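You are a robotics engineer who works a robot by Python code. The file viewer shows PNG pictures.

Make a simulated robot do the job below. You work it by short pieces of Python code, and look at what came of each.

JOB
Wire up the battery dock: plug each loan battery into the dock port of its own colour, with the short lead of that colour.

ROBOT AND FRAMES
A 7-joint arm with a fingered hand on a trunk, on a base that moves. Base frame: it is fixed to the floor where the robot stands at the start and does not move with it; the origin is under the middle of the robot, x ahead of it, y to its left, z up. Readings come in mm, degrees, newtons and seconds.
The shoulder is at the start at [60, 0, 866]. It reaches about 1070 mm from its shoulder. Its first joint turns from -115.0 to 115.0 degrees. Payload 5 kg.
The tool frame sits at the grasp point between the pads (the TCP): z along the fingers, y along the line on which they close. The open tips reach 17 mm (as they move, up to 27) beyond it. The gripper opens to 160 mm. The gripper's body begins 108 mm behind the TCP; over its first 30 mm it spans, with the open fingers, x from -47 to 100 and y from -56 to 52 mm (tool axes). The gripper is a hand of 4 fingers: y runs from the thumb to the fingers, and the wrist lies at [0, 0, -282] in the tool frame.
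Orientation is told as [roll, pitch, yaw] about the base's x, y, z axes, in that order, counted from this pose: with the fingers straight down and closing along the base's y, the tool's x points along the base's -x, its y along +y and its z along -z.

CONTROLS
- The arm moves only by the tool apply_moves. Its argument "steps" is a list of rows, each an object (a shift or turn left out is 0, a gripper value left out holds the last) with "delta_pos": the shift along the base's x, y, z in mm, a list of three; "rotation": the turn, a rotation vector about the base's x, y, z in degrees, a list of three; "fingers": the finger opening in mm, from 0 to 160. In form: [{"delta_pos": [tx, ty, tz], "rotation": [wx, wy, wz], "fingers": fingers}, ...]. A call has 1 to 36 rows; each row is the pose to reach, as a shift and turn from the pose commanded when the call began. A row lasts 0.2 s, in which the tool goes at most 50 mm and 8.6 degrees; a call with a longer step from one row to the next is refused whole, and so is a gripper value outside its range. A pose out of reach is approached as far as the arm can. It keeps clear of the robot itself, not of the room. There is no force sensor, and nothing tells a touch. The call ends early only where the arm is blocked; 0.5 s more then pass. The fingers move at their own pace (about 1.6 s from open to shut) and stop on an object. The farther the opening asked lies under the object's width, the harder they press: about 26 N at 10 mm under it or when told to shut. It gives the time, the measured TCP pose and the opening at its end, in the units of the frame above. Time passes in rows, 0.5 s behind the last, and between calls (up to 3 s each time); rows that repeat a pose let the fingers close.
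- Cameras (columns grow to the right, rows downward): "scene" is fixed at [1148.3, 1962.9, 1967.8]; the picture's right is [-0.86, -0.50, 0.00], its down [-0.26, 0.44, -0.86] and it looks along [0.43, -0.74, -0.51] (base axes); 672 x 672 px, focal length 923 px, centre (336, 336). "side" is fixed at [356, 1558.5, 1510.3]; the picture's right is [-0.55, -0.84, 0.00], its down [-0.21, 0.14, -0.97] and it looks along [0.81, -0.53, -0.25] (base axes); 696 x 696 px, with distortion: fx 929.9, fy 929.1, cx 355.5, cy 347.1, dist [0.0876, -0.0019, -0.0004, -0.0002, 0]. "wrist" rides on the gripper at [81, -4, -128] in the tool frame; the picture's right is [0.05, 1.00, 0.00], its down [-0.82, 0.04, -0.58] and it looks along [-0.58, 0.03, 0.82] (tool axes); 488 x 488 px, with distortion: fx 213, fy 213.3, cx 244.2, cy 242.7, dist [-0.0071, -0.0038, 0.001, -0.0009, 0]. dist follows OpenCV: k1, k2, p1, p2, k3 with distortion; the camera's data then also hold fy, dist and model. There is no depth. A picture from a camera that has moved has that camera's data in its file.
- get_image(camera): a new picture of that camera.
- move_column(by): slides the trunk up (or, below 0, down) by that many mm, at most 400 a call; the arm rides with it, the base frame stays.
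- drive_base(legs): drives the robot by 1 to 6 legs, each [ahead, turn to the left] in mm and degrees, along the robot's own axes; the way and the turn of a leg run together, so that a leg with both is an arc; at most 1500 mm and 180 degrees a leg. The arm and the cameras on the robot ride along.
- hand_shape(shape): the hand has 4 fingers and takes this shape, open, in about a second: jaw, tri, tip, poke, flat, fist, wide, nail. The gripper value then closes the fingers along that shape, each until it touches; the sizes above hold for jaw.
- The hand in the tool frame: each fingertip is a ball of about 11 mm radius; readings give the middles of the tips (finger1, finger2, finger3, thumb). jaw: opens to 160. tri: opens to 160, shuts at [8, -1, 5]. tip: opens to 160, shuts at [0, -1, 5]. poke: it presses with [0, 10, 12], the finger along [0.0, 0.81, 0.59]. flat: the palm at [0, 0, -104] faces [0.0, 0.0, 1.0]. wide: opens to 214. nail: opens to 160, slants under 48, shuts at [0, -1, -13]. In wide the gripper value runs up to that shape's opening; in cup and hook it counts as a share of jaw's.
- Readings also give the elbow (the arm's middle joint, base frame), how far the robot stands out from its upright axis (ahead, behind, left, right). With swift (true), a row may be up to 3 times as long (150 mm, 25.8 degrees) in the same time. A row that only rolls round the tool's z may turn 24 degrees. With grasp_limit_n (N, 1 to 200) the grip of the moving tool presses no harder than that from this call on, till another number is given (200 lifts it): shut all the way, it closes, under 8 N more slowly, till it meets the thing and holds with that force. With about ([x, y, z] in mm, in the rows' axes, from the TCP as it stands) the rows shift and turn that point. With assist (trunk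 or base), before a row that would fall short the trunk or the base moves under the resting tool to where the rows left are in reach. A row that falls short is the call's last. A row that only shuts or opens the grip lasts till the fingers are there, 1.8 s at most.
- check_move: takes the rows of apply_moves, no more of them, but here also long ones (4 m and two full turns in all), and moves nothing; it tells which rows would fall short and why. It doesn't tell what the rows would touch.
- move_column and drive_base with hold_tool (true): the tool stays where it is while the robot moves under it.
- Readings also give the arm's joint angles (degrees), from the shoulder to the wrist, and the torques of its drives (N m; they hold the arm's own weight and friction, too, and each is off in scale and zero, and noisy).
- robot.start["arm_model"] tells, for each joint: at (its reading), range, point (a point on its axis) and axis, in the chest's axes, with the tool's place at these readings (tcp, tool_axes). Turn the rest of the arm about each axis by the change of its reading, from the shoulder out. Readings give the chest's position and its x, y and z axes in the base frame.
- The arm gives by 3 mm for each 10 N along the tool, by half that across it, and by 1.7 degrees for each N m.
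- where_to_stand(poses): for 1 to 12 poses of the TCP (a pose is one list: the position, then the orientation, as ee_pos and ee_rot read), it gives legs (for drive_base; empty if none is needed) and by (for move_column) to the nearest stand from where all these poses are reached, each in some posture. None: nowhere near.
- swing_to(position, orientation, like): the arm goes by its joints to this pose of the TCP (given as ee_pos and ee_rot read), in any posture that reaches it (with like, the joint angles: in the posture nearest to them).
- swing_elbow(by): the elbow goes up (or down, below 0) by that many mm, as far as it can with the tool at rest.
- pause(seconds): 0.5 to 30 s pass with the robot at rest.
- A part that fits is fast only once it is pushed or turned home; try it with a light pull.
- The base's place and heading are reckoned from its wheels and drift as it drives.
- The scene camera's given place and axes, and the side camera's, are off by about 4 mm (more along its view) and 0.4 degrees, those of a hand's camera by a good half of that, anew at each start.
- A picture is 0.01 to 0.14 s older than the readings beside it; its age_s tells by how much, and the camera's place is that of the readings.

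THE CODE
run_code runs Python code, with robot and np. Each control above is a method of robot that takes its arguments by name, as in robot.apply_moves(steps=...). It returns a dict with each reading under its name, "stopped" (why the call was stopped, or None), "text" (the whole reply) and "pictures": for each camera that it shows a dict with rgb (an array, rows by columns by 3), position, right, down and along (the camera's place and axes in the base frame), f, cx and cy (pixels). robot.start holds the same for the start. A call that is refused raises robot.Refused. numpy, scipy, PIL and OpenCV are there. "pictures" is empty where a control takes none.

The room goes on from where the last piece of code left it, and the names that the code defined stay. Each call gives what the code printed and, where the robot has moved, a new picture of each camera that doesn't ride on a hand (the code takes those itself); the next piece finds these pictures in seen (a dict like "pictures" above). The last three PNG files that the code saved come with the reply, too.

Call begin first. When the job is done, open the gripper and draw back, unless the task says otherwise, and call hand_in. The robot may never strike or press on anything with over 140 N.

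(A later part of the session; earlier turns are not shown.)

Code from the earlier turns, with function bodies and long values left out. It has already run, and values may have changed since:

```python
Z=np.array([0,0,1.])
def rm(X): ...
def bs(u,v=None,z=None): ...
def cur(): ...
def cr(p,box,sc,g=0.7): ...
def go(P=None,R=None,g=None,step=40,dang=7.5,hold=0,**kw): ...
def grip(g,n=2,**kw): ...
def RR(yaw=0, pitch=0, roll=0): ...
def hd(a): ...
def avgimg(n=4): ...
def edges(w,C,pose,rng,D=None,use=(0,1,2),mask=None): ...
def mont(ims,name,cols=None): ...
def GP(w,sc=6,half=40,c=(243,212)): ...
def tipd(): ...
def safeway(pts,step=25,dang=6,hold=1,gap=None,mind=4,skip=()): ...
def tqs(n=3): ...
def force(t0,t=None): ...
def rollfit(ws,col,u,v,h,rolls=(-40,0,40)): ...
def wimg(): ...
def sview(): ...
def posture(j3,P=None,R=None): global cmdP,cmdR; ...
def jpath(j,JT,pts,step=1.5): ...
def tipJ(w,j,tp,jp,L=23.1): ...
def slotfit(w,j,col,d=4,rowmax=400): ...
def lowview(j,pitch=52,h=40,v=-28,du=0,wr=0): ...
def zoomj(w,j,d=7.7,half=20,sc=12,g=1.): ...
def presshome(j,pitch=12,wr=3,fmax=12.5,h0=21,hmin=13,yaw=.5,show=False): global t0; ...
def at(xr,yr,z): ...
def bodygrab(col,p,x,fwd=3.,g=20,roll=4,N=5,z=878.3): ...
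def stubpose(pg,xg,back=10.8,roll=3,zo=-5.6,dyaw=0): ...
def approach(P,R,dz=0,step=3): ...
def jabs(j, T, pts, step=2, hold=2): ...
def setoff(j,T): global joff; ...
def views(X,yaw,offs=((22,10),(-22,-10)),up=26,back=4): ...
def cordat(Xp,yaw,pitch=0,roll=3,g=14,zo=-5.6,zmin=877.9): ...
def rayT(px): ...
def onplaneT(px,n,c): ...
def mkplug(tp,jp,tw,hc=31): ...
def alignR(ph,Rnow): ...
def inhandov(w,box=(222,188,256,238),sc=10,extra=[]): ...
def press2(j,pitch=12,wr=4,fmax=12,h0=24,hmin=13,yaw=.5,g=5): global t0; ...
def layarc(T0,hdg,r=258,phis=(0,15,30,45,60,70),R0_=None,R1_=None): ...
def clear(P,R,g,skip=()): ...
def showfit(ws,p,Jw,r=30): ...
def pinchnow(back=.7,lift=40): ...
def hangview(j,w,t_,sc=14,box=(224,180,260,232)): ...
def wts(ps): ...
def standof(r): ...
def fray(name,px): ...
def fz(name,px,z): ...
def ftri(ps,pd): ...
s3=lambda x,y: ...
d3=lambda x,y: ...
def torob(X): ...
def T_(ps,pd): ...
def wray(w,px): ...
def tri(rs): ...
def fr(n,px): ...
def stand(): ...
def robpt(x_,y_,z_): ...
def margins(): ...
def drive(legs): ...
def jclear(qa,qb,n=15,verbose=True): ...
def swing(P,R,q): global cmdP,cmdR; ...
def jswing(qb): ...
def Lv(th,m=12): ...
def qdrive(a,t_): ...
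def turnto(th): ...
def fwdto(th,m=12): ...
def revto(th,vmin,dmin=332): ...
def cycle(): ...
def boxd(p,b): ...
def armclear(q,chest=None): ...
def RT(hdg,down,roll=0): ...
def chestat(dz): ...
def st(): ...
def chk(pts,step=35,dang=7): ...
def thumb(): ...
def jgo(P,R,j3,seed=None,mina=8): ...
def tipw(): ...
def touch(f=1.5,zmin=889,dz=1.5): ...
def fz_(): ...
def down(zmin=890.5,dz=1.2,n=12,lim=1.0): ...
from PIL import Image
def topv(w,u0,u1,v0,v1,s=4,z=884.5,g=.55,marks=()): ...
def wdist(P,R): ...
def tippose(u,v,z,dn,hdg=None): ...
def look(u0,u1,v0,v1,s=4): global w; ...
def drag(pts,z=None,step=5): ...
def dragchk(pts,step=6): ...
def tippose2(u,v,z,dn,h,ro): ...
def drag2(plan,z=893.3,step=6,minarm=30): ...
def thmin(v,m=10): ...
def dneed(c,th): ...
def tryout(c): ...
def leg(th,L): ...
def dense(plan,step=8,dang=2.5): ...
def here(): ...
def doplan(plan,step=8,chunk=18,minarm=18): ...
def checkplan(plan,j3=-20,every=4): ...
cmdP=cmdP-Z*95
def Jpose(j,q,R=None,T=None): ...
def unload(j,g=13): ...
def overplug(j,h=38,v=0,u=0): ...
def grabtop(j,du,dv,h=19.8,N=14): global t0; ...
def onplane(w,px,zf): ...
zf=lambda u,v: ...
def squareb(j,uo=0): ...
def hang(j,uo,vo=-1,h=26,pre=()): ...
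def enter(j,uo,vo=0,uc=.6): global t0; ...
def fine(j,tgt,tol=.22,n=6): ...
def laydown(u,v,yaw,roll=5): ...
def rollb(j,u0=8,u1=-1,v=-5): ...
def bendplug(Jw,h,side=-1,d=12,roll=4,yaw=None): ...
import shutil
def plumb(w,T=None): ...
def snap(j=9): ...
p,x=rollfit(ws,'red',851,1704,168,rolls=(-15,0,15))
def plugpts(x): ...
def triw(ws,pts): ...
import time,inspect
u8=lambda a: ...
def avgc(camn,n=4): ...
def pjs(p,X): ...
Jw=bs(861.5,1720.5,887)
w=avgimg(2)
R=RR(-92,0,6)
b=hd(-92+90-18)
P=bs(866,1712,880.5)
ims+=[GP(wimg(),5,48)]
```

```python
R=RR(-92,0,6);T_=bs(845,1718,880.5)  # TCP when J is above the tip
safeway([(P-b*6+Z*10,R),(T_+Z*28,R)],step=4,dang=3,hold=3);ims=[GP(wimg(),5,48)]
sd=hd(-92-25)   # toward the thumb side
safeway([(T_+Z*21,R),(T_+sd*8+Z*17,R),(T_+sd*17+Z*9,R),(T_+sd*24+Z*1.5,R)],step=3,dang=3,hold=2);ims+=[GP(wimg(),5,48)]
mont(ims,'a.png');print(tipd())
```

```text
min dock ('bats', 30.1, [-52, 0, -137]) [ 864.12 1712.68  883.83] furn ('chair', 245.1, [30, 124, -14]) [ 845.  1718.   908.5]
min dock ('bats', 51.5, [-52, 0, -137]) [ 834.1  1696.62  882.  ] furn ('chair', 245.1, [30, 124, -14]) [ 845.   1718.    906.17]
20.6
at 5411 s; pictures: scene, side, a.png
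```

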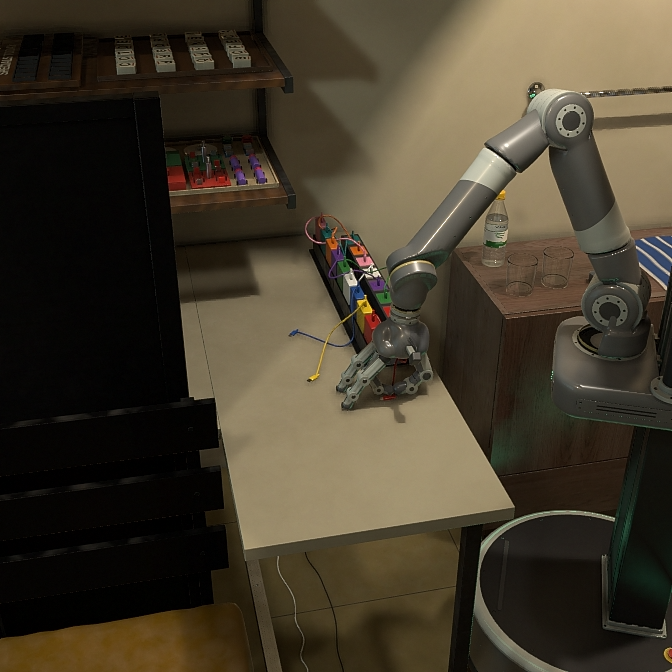

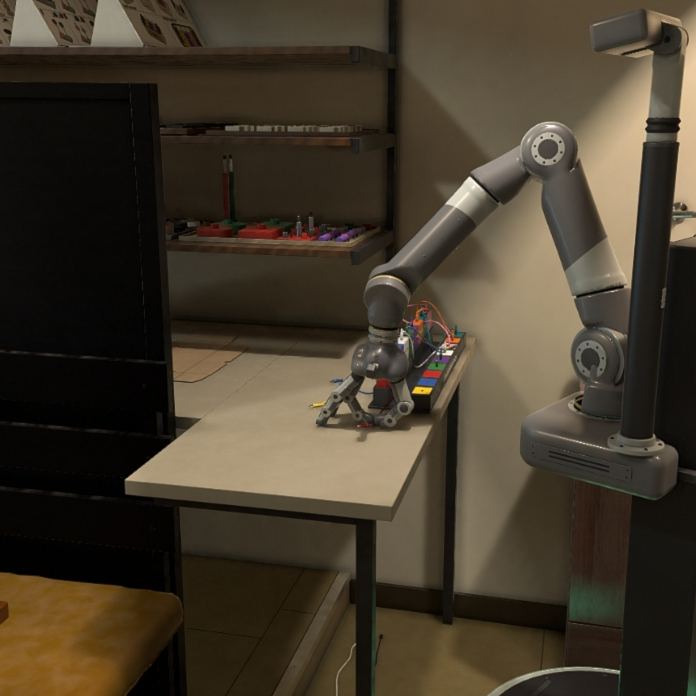

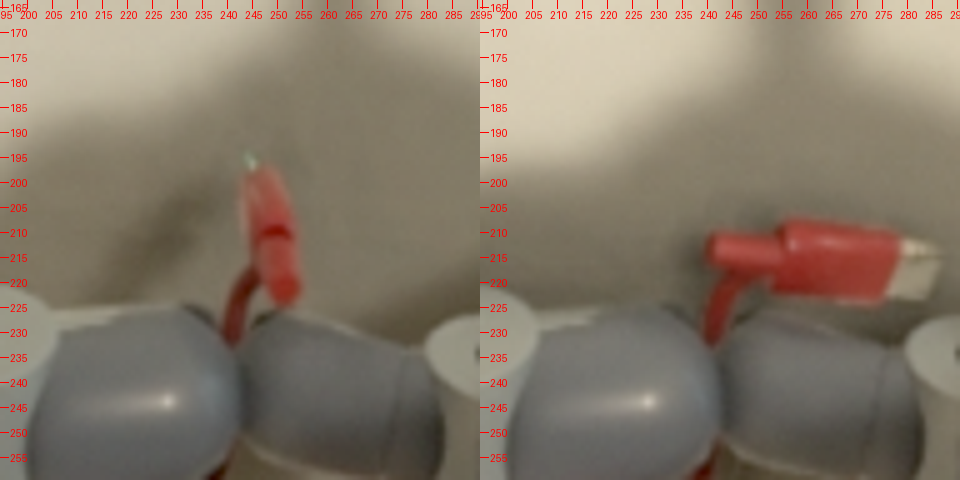

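```python
Q=T_+sd*24+Z*(-.3)
pts=[(Q,R)]+[(Q+22*(hd(85)-hd(a)),R) for a in (105,125,145,165,180)]
pts.append((pts[-1][0]-hd(175)*7,R))
safeway(pts,step=3,dang=3,hold=2);ims=[GP(wimg(),6,48)]
mont(ims,'a.png');print(tipd(),rm(cur()[0]))
```

```text
min dock ('bats', 26.6, [-52, 0, -137]) [ 865.   1717.92  880.2 ] furn ('chair', 247.9, [30, 124, -14]) [ 858.02 1718.53  880.2 ]
20.6 [ 866.39 1718.81  879.9 ]
at 5416 s; pictures: scene, side, a.png
```

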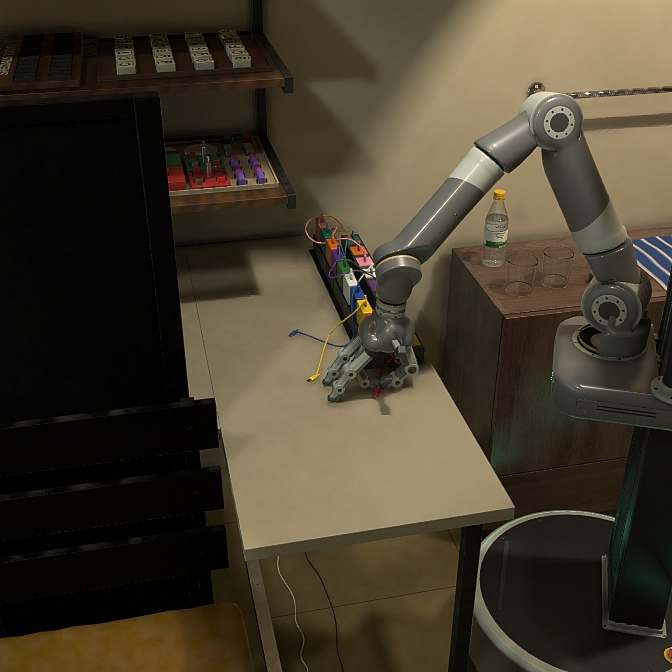

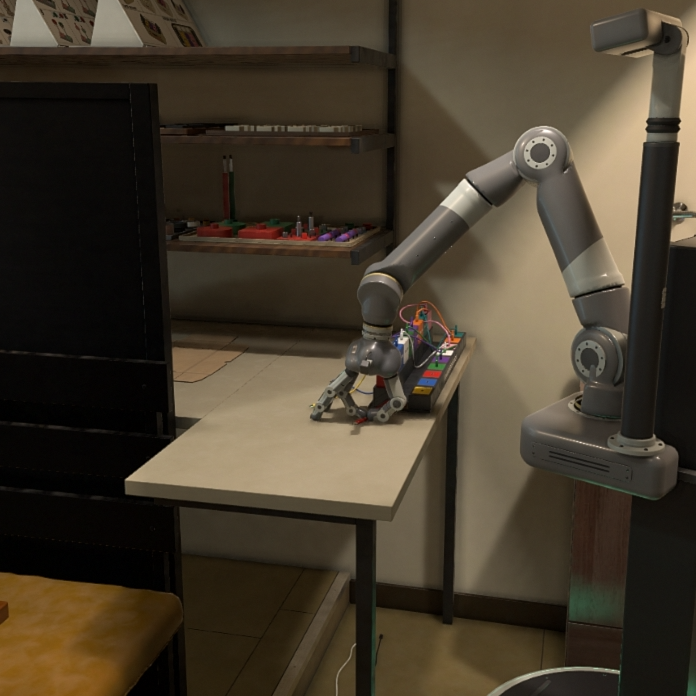

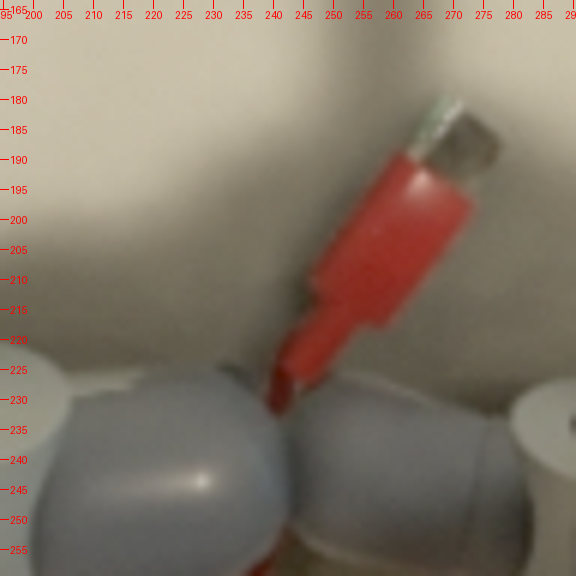

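```python
grip(5,3,grasp_limit_n=200);i0=GP(wimg(),6,48);grip(14,3);i1=GP(wimg(),6,48);go(cmdP+Z*26,step=5,hold=2);w=avgimg(3)
mont([i0,i1,topv(w,820,900,1685,1755,s=8)],'a.png')
```

```text
at 5420 s; pictures: scene, side, a.png
```

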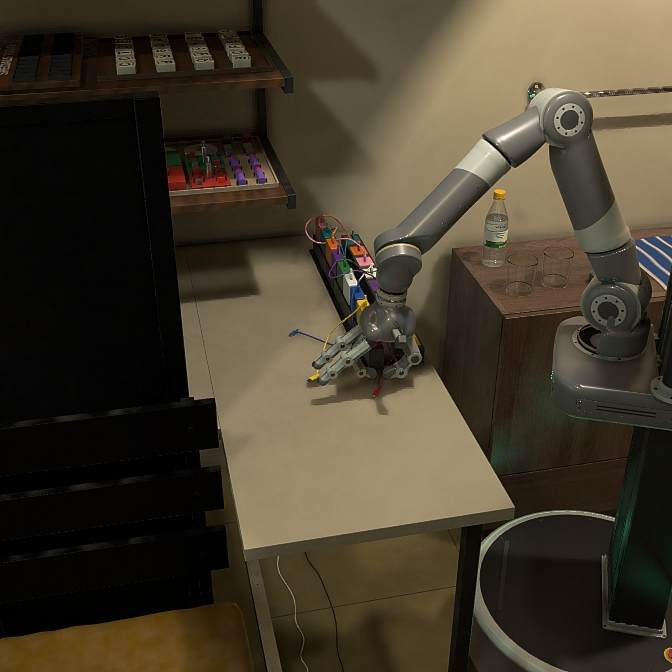

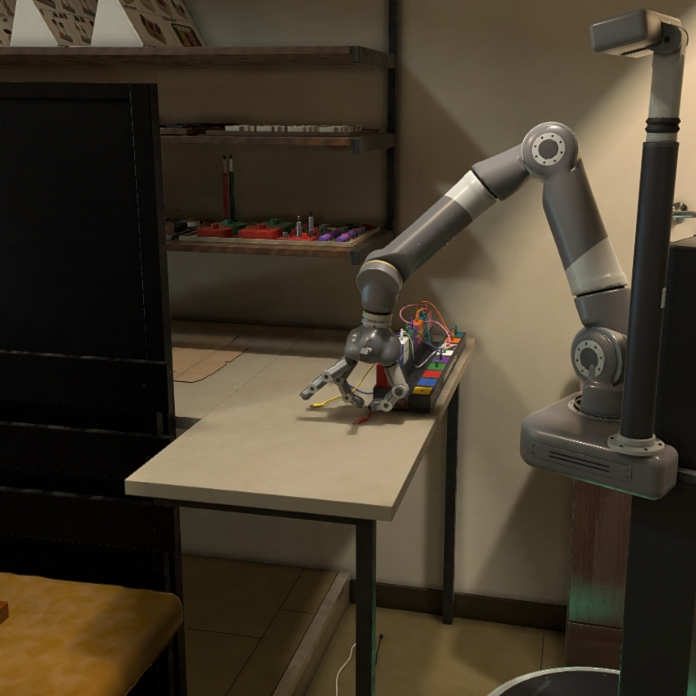

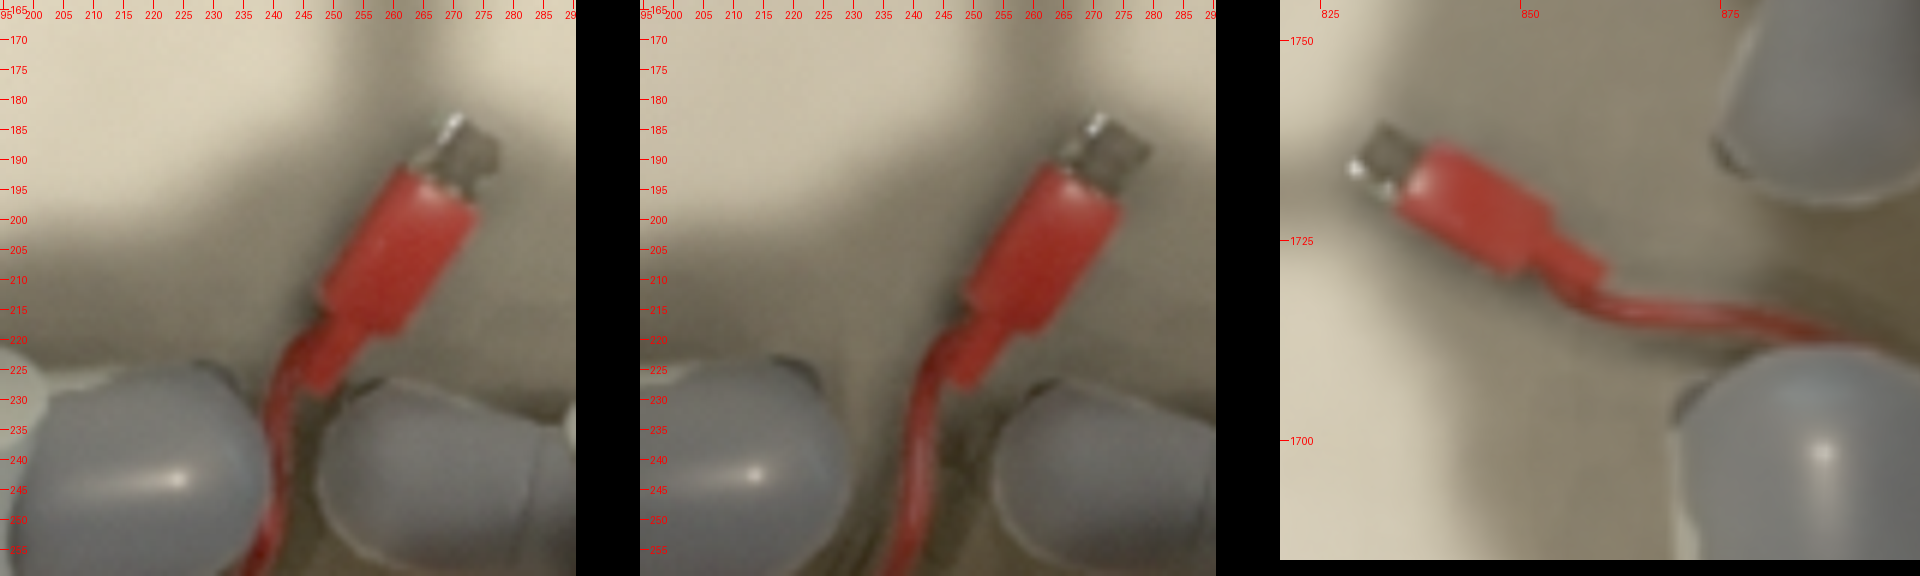

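```python
ws=views(bs(859,1717,884.5),-126,offs=((0,10),(0,-2)))
p,x=rollfit(ws,'red',839,1732,149,rolls=(-15,0,15));Jw=p[0]-15.4*p[1][:,0];print(np.round(x,1),rm(Jw));showfit(ws,p,Jw)
```

```text
min dock ('bats', 16.7, [-30, 70, -58]) [ 862.24 1714.65  910.5 ] furn ('panel', 250.0, [30, 124, -14]) [ 864.69 1717.56  906.68]
min dock ('bats', 16.2, [-30, 57, -72]) [ 862.24 1714.65  910.5 ] furn ('panel', 274.6, [30, 124, -14]) [ 862.24 1714.65  910.5 ]
Traceback (most recent call last):
  File "code837", line 2, in <module>
    p,x=rollfit(ws,'red',839,1732,149,rolls=(-15,0,15));Jw=p[0]-15.4*p[1][:,0];print(np.round(x,1),rm(Jw));showfit(ws,p,Jw)
        ~~~~~~~^^^^^^^^^^^^^^^^^^^^^^^^^^^^^^^^^^^^^^^^
  File "code416", line 3, in rollfit
    res=[genfit(ws,col,[u,v,885.7+2.15*abs(np.sin(np.radians(r))),h,0,r],tiltpose,[20,20,20,40,60,40],extra=ex) for r in rolls]
         ~~~~~~^^^^^^^^^^^^^^^^^^^^^^^^^^^^^^^^^^^^^^^^^^^^^^^^^^^^^^^^^^^^^^^^^^^^^^^^^^^^^^^^^^^^^^^^^^^^^^^^
  File "code358", line 10, in genfit
    Es=[edges(w_,C,posef(x),r_) for w_,C in Cs]
        ~~~~~^^^^^^^^^^^^^^^^^^
  File "code56", line 12, in edges
    if j!=k and not(coarse and j==1 and (C[0]-pose[0])@pose[1][:,0]<0): ok&=sd(Hs[j],q)>0.8
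                                                                            ~~^^^^^^^^^
TypeError: 'numpy.ndarray' object is not callable
at 5423 s; pictures: scene, side
```

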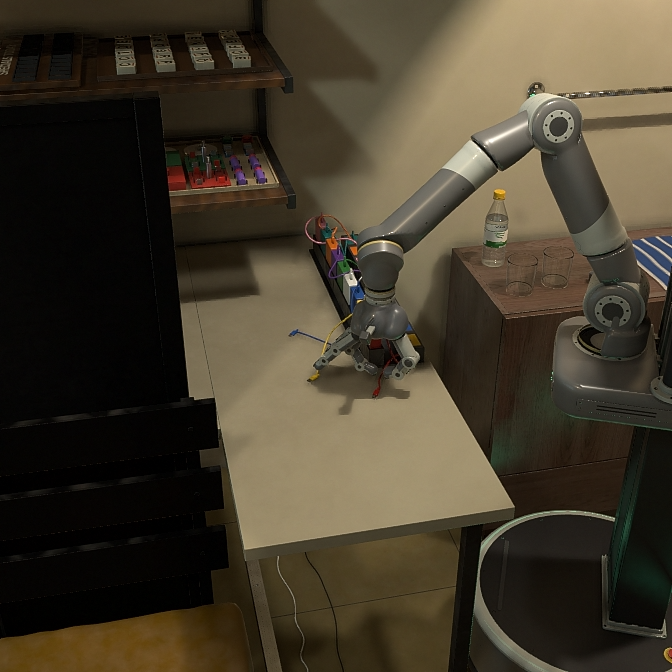

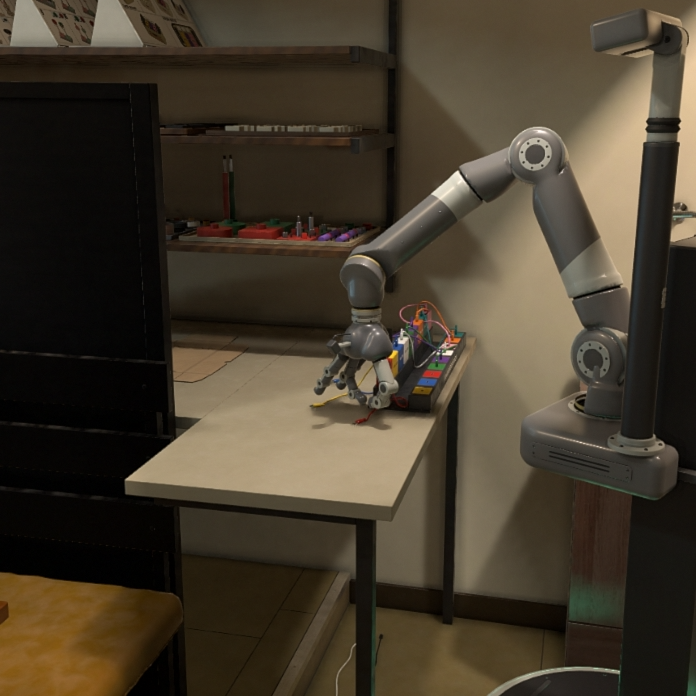

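```python
import linecache,re
hits=[]
for k,v in linecache.cache.items():
    if str(k).startswith('code'):
        src=''.join(v[2]) if len(v)>2 else ''
        for nm in ('sd','u8','pjs','avgc','T_','sc_','b','s','c'):
            m=re.search(r'^def %s\(.*?(?=^\S)'%nm,src,re.S|re.M)
            if m and int(k[4:])<817: hits.append((k,nm,m.group(0)))
for h in hits: print(h[0],h[1]);print(h[2])
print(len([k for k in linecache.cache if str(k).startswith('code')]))
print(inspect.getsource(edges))
```

```text
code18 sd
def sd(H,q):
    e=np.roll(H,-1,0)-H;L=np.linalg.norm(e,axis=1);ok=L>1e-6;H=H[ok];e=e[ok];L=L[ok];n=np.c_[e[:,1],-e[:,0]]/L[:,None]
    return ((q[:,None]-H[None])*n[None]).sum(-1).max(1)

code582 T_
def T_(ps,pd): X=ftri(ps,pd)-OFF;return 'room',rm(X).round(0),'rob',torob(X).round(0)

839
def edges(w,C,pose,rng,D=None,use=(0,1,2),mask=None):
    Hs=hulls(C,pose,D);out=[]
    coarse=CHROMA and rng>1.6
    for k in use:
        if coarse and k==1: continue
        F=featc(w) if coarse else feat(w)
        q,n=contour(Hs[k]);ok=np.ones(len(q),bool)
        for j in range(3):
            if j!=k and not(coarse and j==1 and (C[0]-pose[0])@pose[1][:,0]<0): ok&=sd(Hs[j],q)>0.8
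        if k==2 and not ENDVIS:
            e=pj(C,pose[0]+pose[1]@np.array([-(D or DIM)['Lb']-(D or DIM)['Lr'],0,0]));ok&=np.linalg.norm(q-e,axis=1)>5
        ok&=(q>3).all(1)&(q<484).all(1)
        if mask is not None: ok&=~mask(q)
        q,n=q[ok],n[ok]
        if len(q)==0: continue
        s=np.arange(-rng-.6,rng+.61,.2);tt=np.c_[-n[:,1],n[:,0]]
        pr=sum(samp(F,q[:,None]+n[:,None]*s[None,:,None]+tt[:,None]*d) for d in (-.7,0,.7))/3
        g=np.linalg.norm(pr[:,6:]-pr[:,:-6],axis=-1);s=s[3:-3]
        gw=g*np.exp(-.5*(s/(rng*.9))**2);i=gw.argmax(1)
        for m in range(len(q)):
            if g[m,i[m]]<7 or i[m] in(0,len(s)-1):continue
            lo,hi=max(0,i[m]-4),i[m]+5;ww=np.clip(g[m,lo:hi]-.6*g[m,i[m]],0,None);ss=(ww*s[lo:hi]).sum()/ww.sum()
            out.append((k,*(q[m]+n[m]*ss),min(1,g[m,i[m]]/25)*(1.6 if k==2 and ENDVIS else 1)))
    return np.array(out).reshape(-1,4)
at 5423 s; pictures: none, as the robot has not moved
```

```python
for h in hits: exec(h[2],globals())
p,x=rollfit(ws,'red',839,1732,149,rolls=(-15,0,15));Jw=p[0]-15.4*p[1][:,0];print(np.round(x,1),rm(Jw));showfit(ws,p,Jw)
```

```text
fit [ 844.16 1728.73  883.95  148.16   -0.      0.64] 95.2
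fit [ 843.92 1728.78  884.4   148.68   -0.      1.2 ] 88.5
fit [ 844.05 1728.78  884.07  148.27    0.     10.69] 93.1
[ 844.2 1728.7  883.9  148.2   -0.     0.6] [ 850.7  1724.66  883.95]
at 5423 s; pictures: a.png
```

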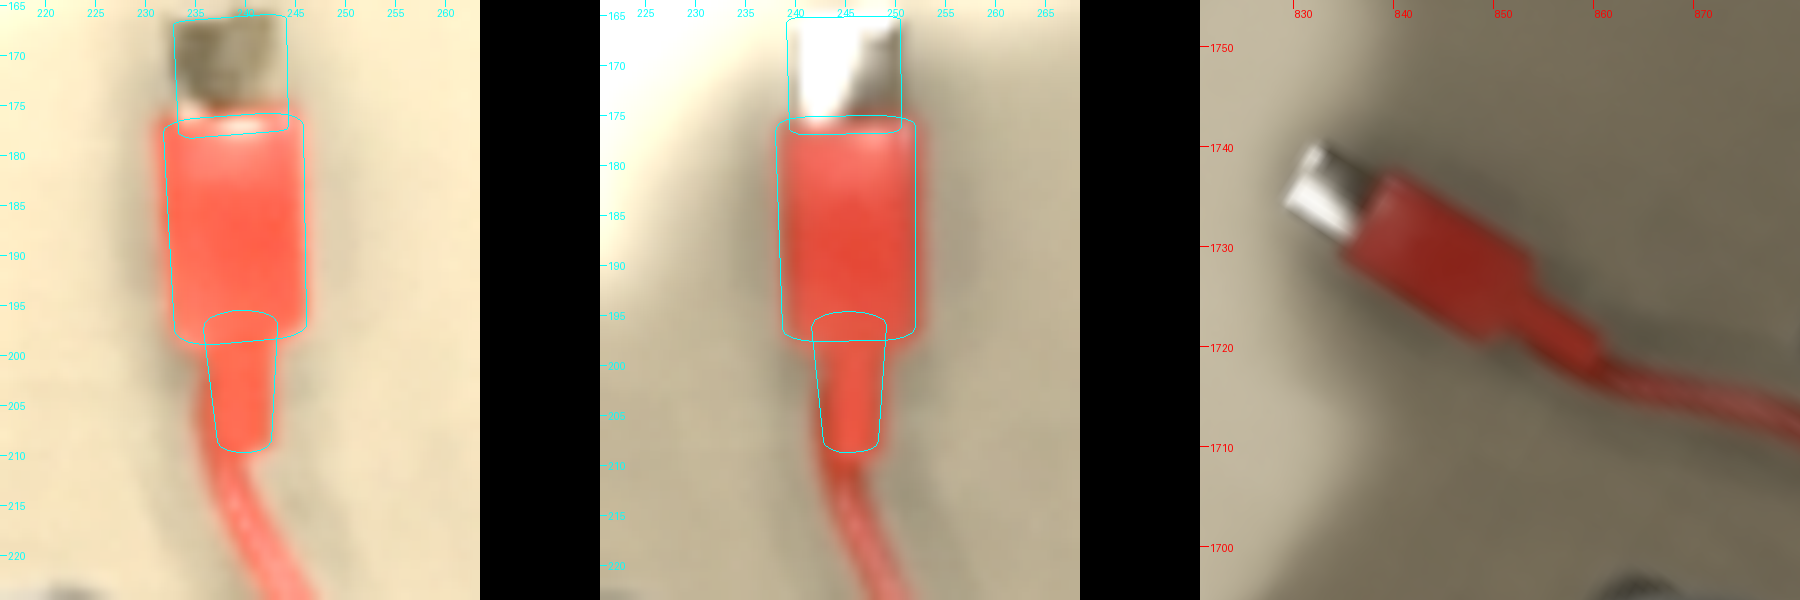

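```python
Xp=Jw+hd(324)*12.3;Xp[2]=884.5
w=cordat(Xp,-125,roll=5)
Image.fromarray(GP(w,10,40)).save('a.png')
```

```text
min dock ('bats', 18.0, [-30, 57, -72]) [ 861.37 1715.74  904.8 ] furn ('panel', 270.3, [30, 124, -14]) [ 859.65 1717.94  893.41]
min dock ('bats', 20.9, [-30, 57, -72]) [ 859.65 1717.94  890.66] furn ('panel', 270.3, [30, 124, -14]) [ 859.65 1717.94  890.66]
[ 860.54 1717.33  880.53] pinch pt [-0.02  0.48 -3.94] J [12.28  0.57 -3.38]
at 5427 s; pictures: scene, side, a.png
```

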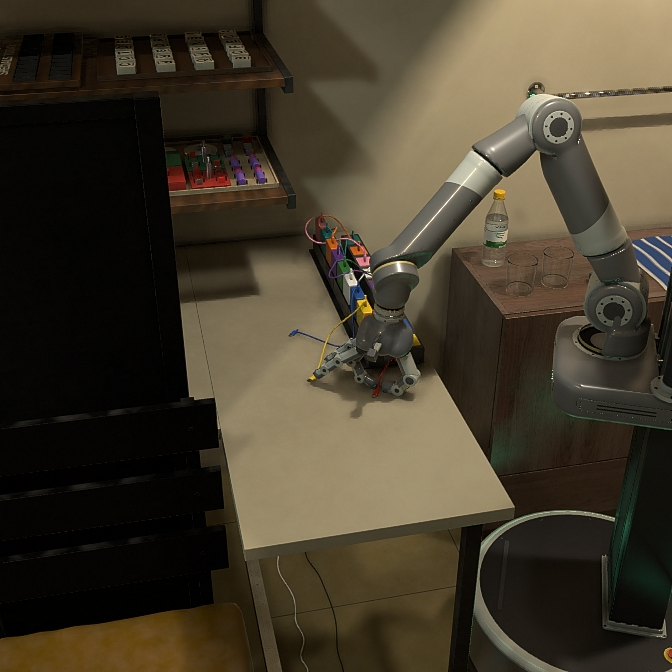

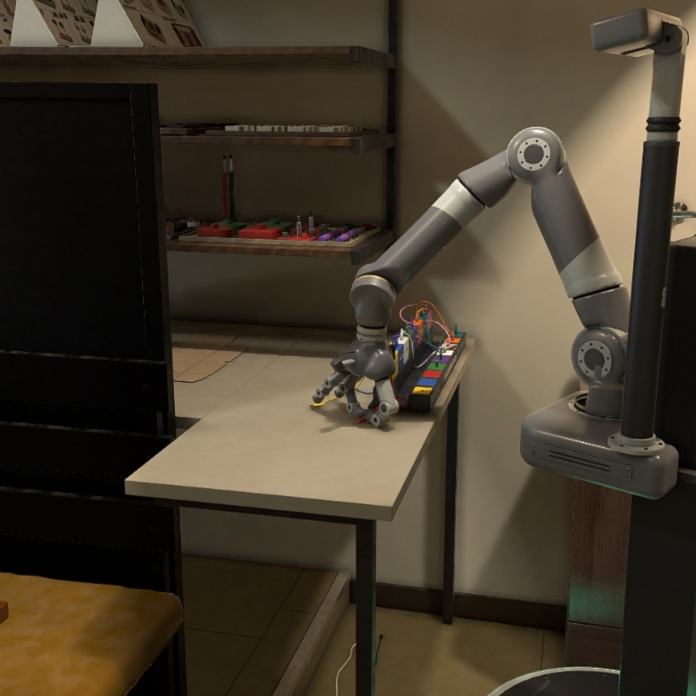

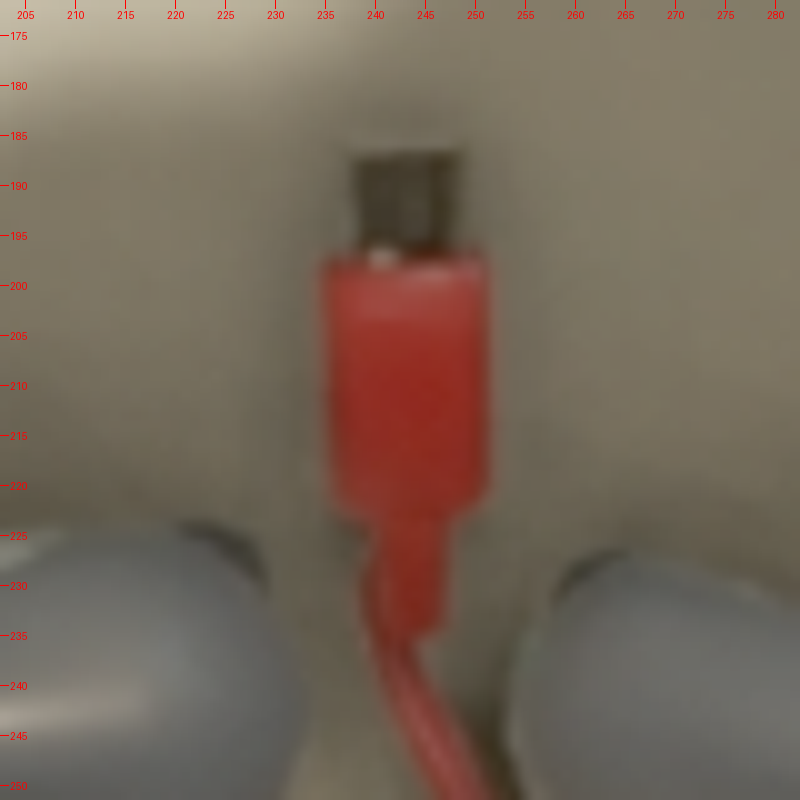

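```python
z0=rm(cur()[0])[2];t0=tqs(2);go(cmdP-Z*1.2,step=2,hold=2);print(z0,rm(cur()[0]),rm(cmdP),force(t0))
w=avgimg(2);Image.fromarray(GP(w,10,40)).save('a.png')
```

```text
880.8022607308404 [ 860.76 1718.12  881.  ] [ 860.7  1718.69  876.7 ] [ 1.57 -0.11 -3.35]
at 5429 s; pictures: scene, side, a.png
```

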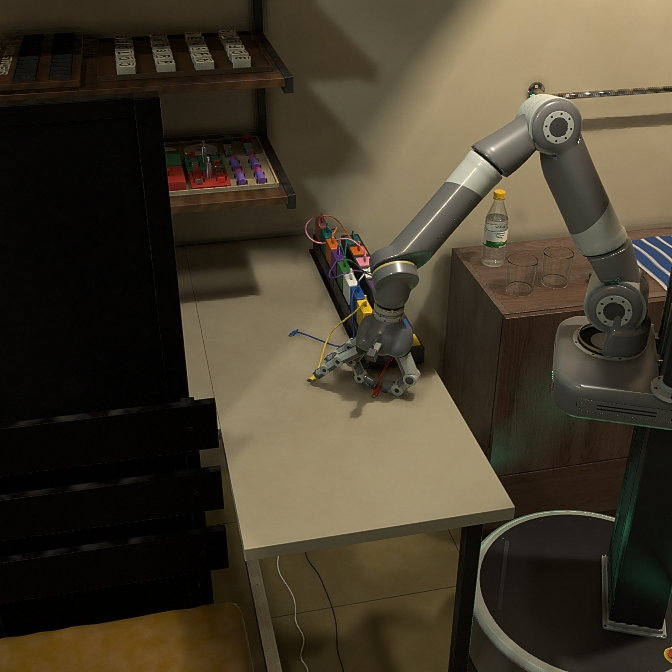

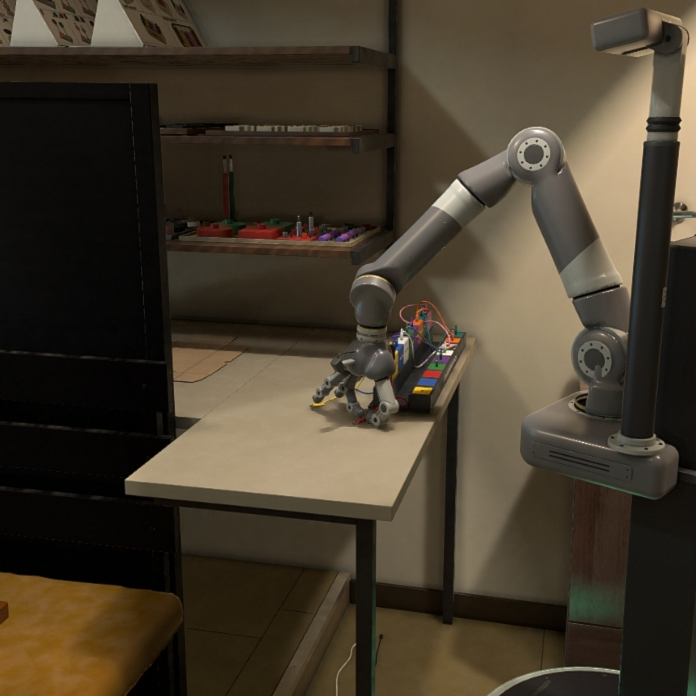

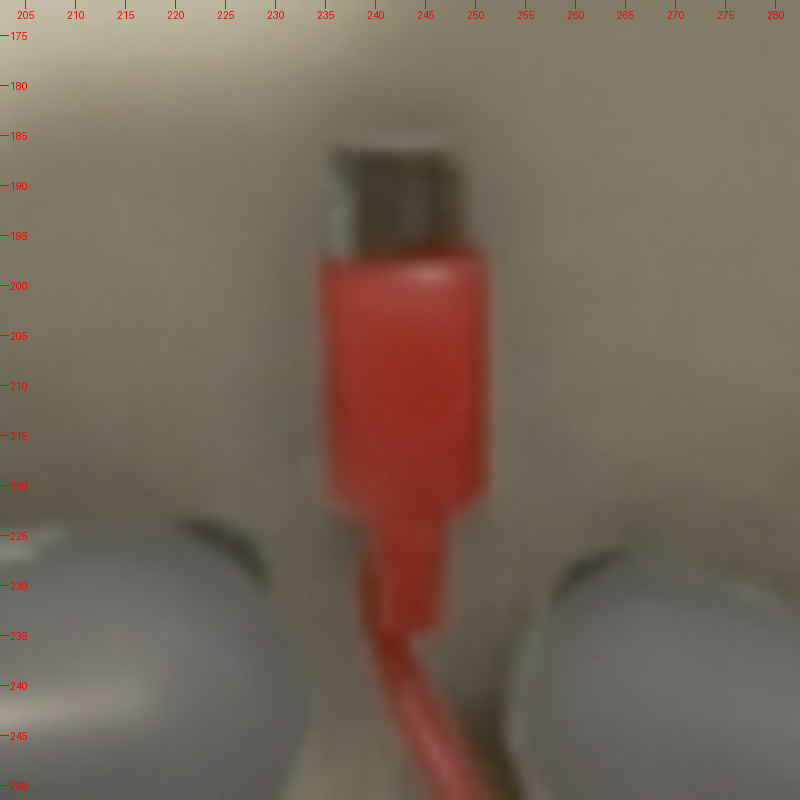

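```python
go(cmdP+Z*2.0,step=2,hold=1);pinchnow(.4,lift=40)
```

```text
shut 19.3
19.3
at 5435 s; pictures: scene, side, a.png
```

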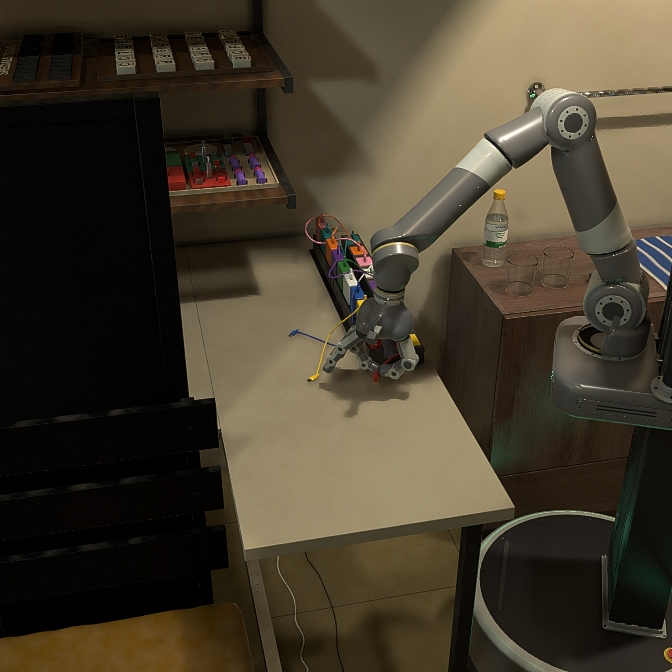

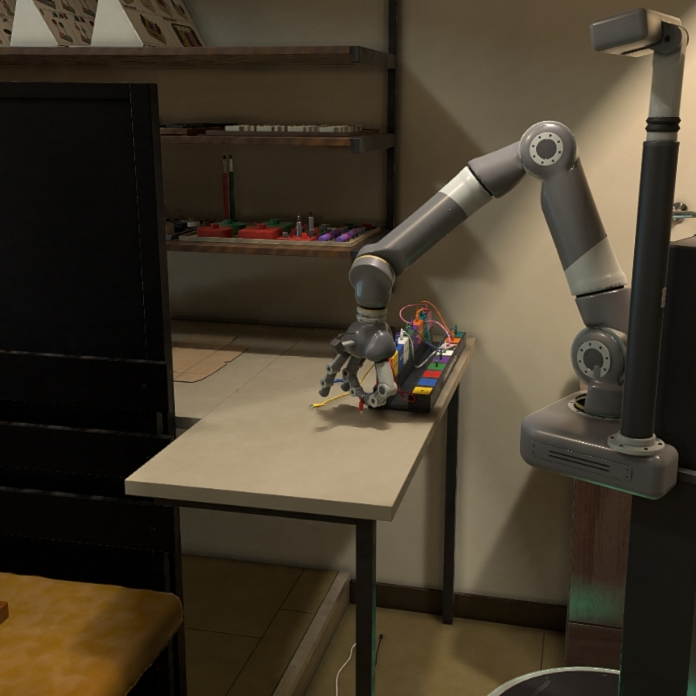

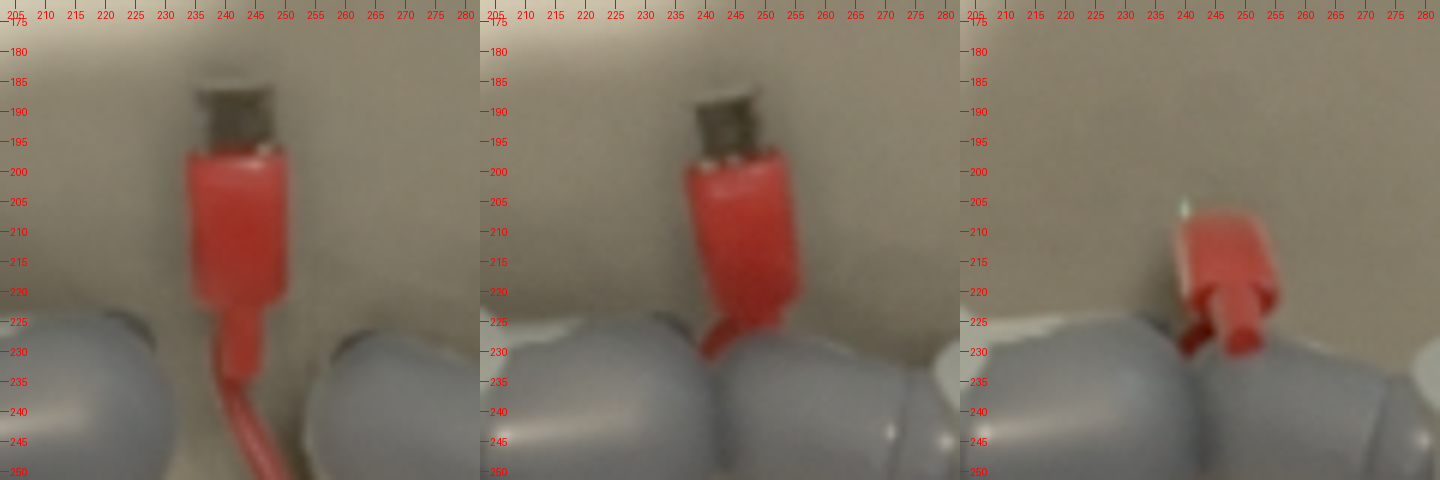

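```python
R=RR(-118,0,6);b=hd(-118+90-12);P=bs(862,1716,880.8)
safeway([(P-b*24+Z*30,R),(P-b*21+Z*23,R),(P-b*15+Z*15,R),(P-b*8+Z*6,R),(P,R)],step=3,dang=3,hold=2);ims=[GP(wimg(),6,40)]
grip(5,3,grasp_limit_n=200);grip(14,3);ims+=[GP(wimg(),6,40)];go(cmdP+Z*24,step=5,hold=2);w=avgimg(3)
mont(ims+[topv(w,825,885,1695,1755,s=8)],'a.png')
```

```text
min dock ('bats', 24.1, [-30, 57, -72]) [ 862.  1716.   880.8] furn ('panel', 244.1, [30, 124, -14]) [ 843.61 1731.43  910.8 ]
at 5444 s; pictures: scene, side, a.png
```

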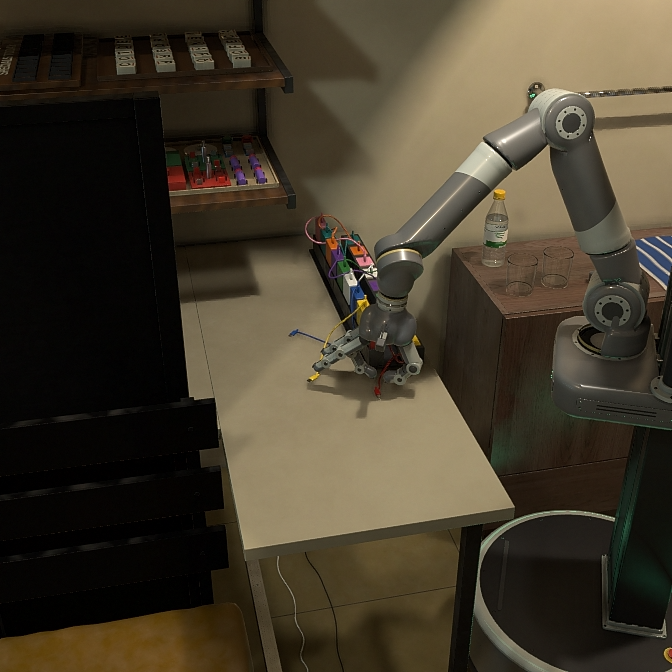

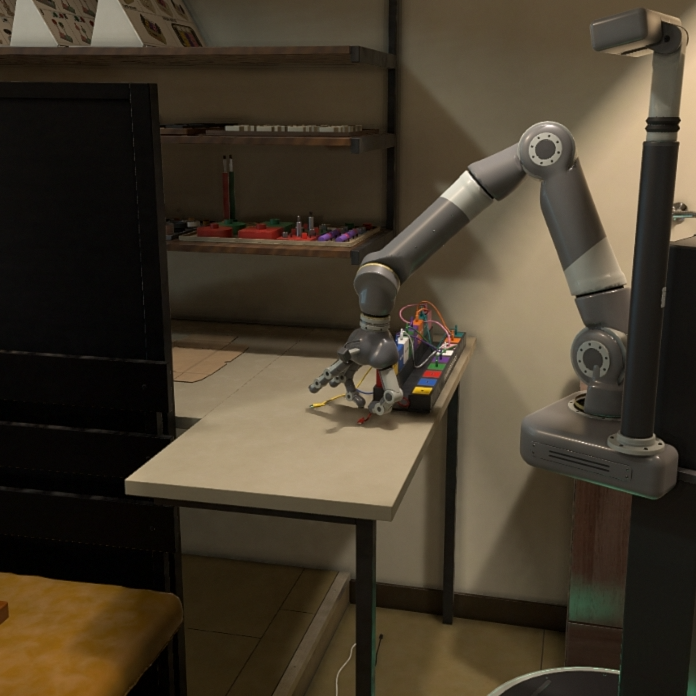

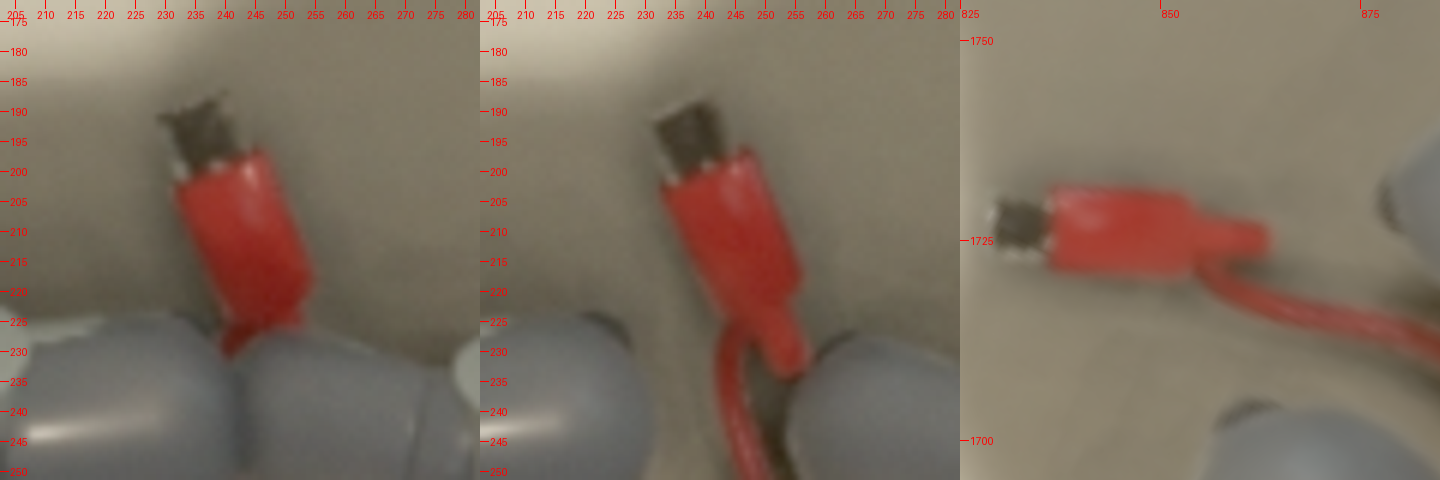

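```python
ws=views(bs(861,1718,884.5),-122,offs=((0,10),(0,-2)))
p,x=rollfit(ws,'red',846,1726,177,rolls=(-15,0,15));Jw=p[0]-15.4*p[1][:,0];print(np.round(x,1),rm(Jw));showfit(ws,p,Jw)
shutil.copy('a.png','b.png')
Xp=Jw+hd(318)*10.6;Xp[2]=884.5
w=cordat(Xp,-124,roll=5,zmin=878.6)
Image.fromarray(GP(w,10,40)).save('a.png')
```

```text
min dock ('bats', 20.0, [-30, 57, -72]) [ 864.39 1715.88  910.5 ] furn ('panel', 267.5, [30, 124, -14]) [ 863.2  1715.94  907.65]
min dock ('bats', 19.2, [-30, 57, -72]) [ 864.39 1715.88  910.5 ] furn ('panel', 268.3, [30, 124, -14]) [ 864.39 1715.88  910.5 ]
fit [ 844.77 1726.16  886.04  174.64   -0.    -10.08] 102.5
fit [ 844.86 1726.11  885.68  174.24   -0.     -0.24] 101.0
fit [ 844.84 1726.1   885.73  174.64   -0.     -1.56] 105.4
[ 844.8 1726.1  885.7  174.6   -0.    -1.6] [ 852.51 1725.39  885.73]
min dock ('bats', 20.7, [-30, 57, -72]) [ 863.2  1716.67  905.04] furn ('panel', 268.4, [30, 124, -14]) [ 863.2  1716.67  905.04]
min dock ('bats', 21.0, [-30, 57, -72]) [ 860.83 1718.24  891.36] furn ('panel', 269.0, [30, 124, -14]) [ 860.83 1718.24  891.36]
[ 860.18 1719.28  879.99] pinch pt [-0.73 -0.31 -4.55] J [ 9.78  1.22 -5.65]
at 5450 s; pictures: scene, side, b.png, a.png
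```

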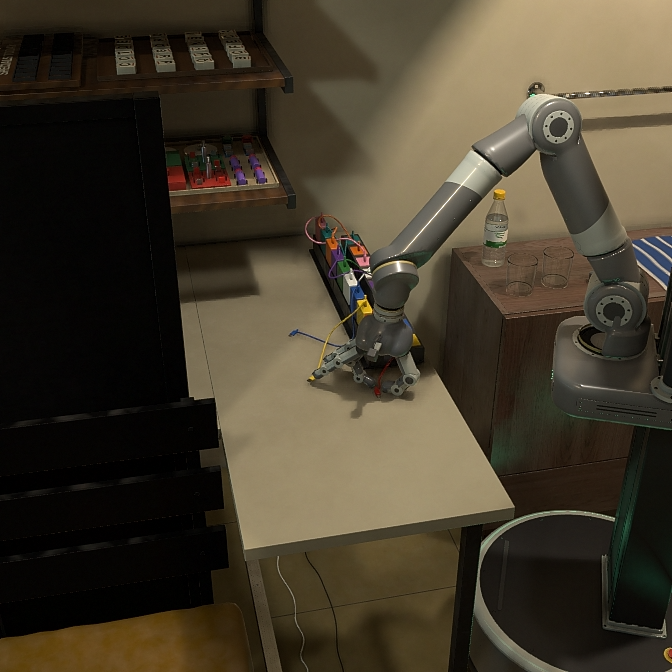

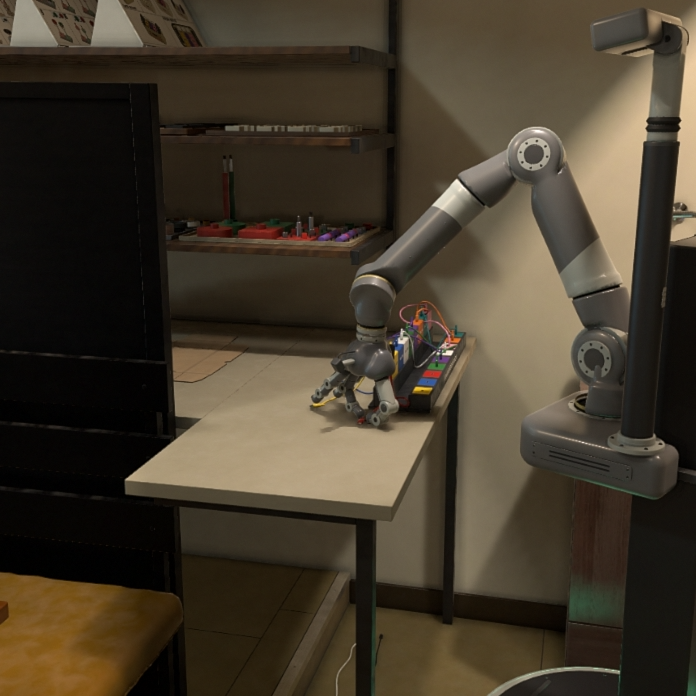

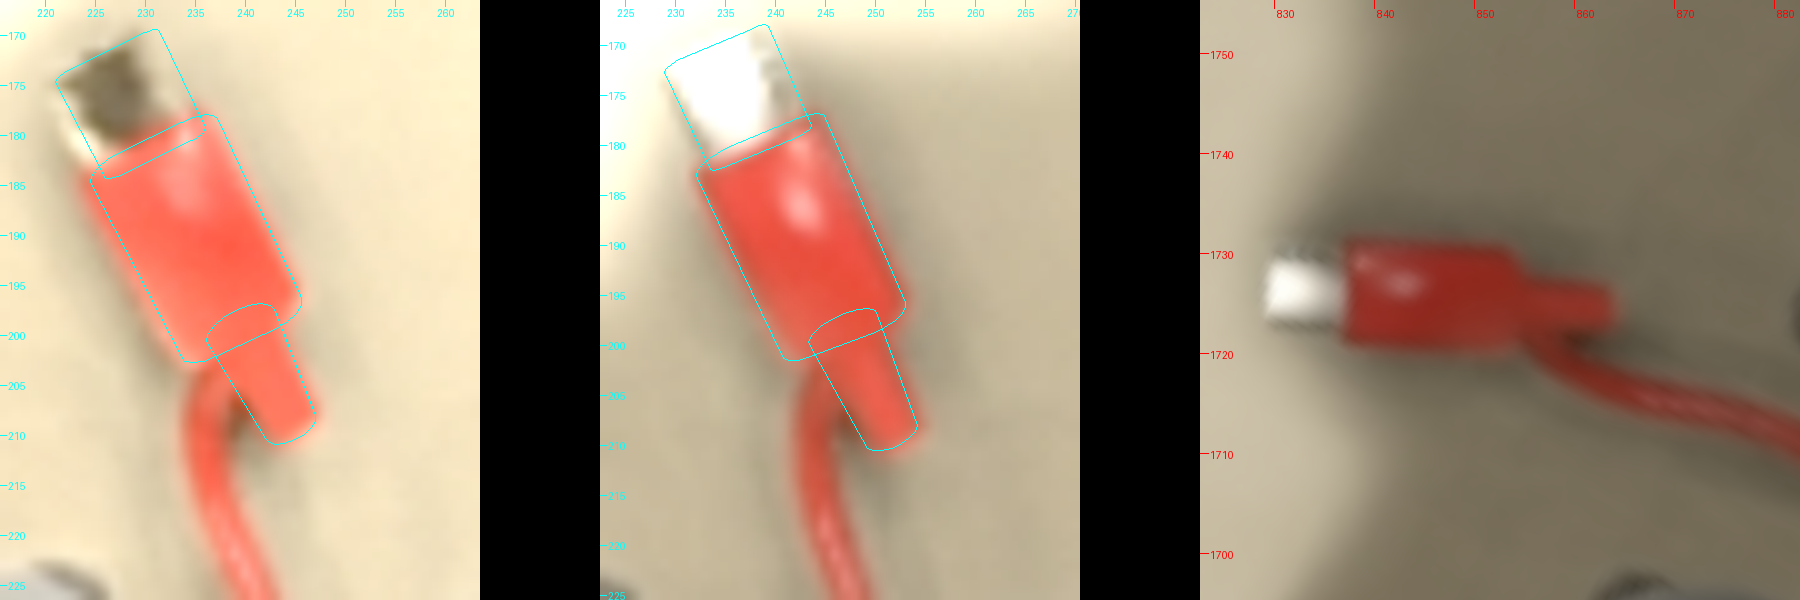

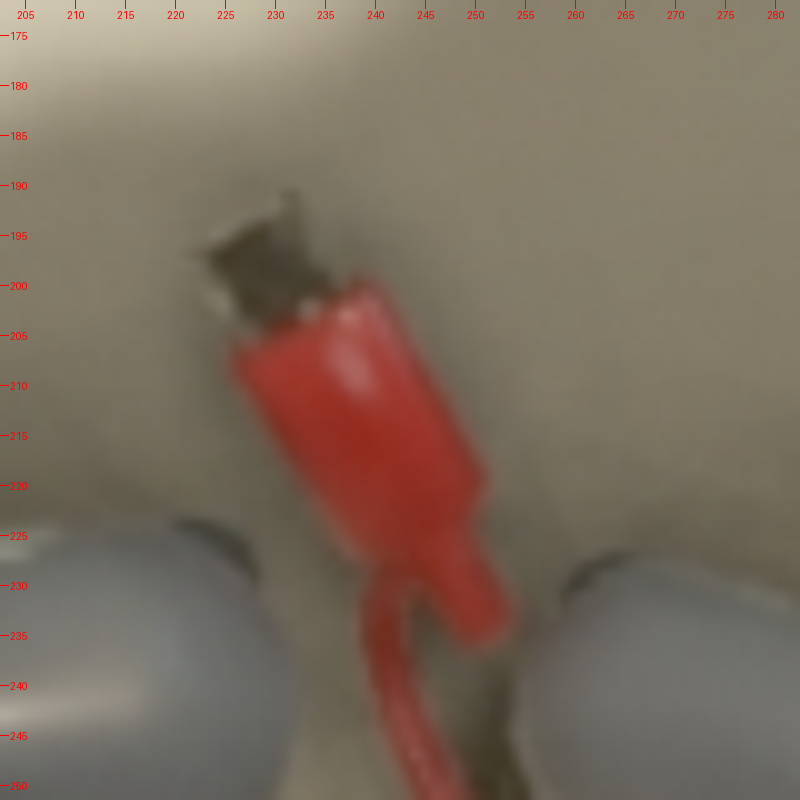

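```python
pinchnow(0,lift=40)
```

```text
shut 18.6
19.0
at 5454 s; pictures: scene, side, a.png
```

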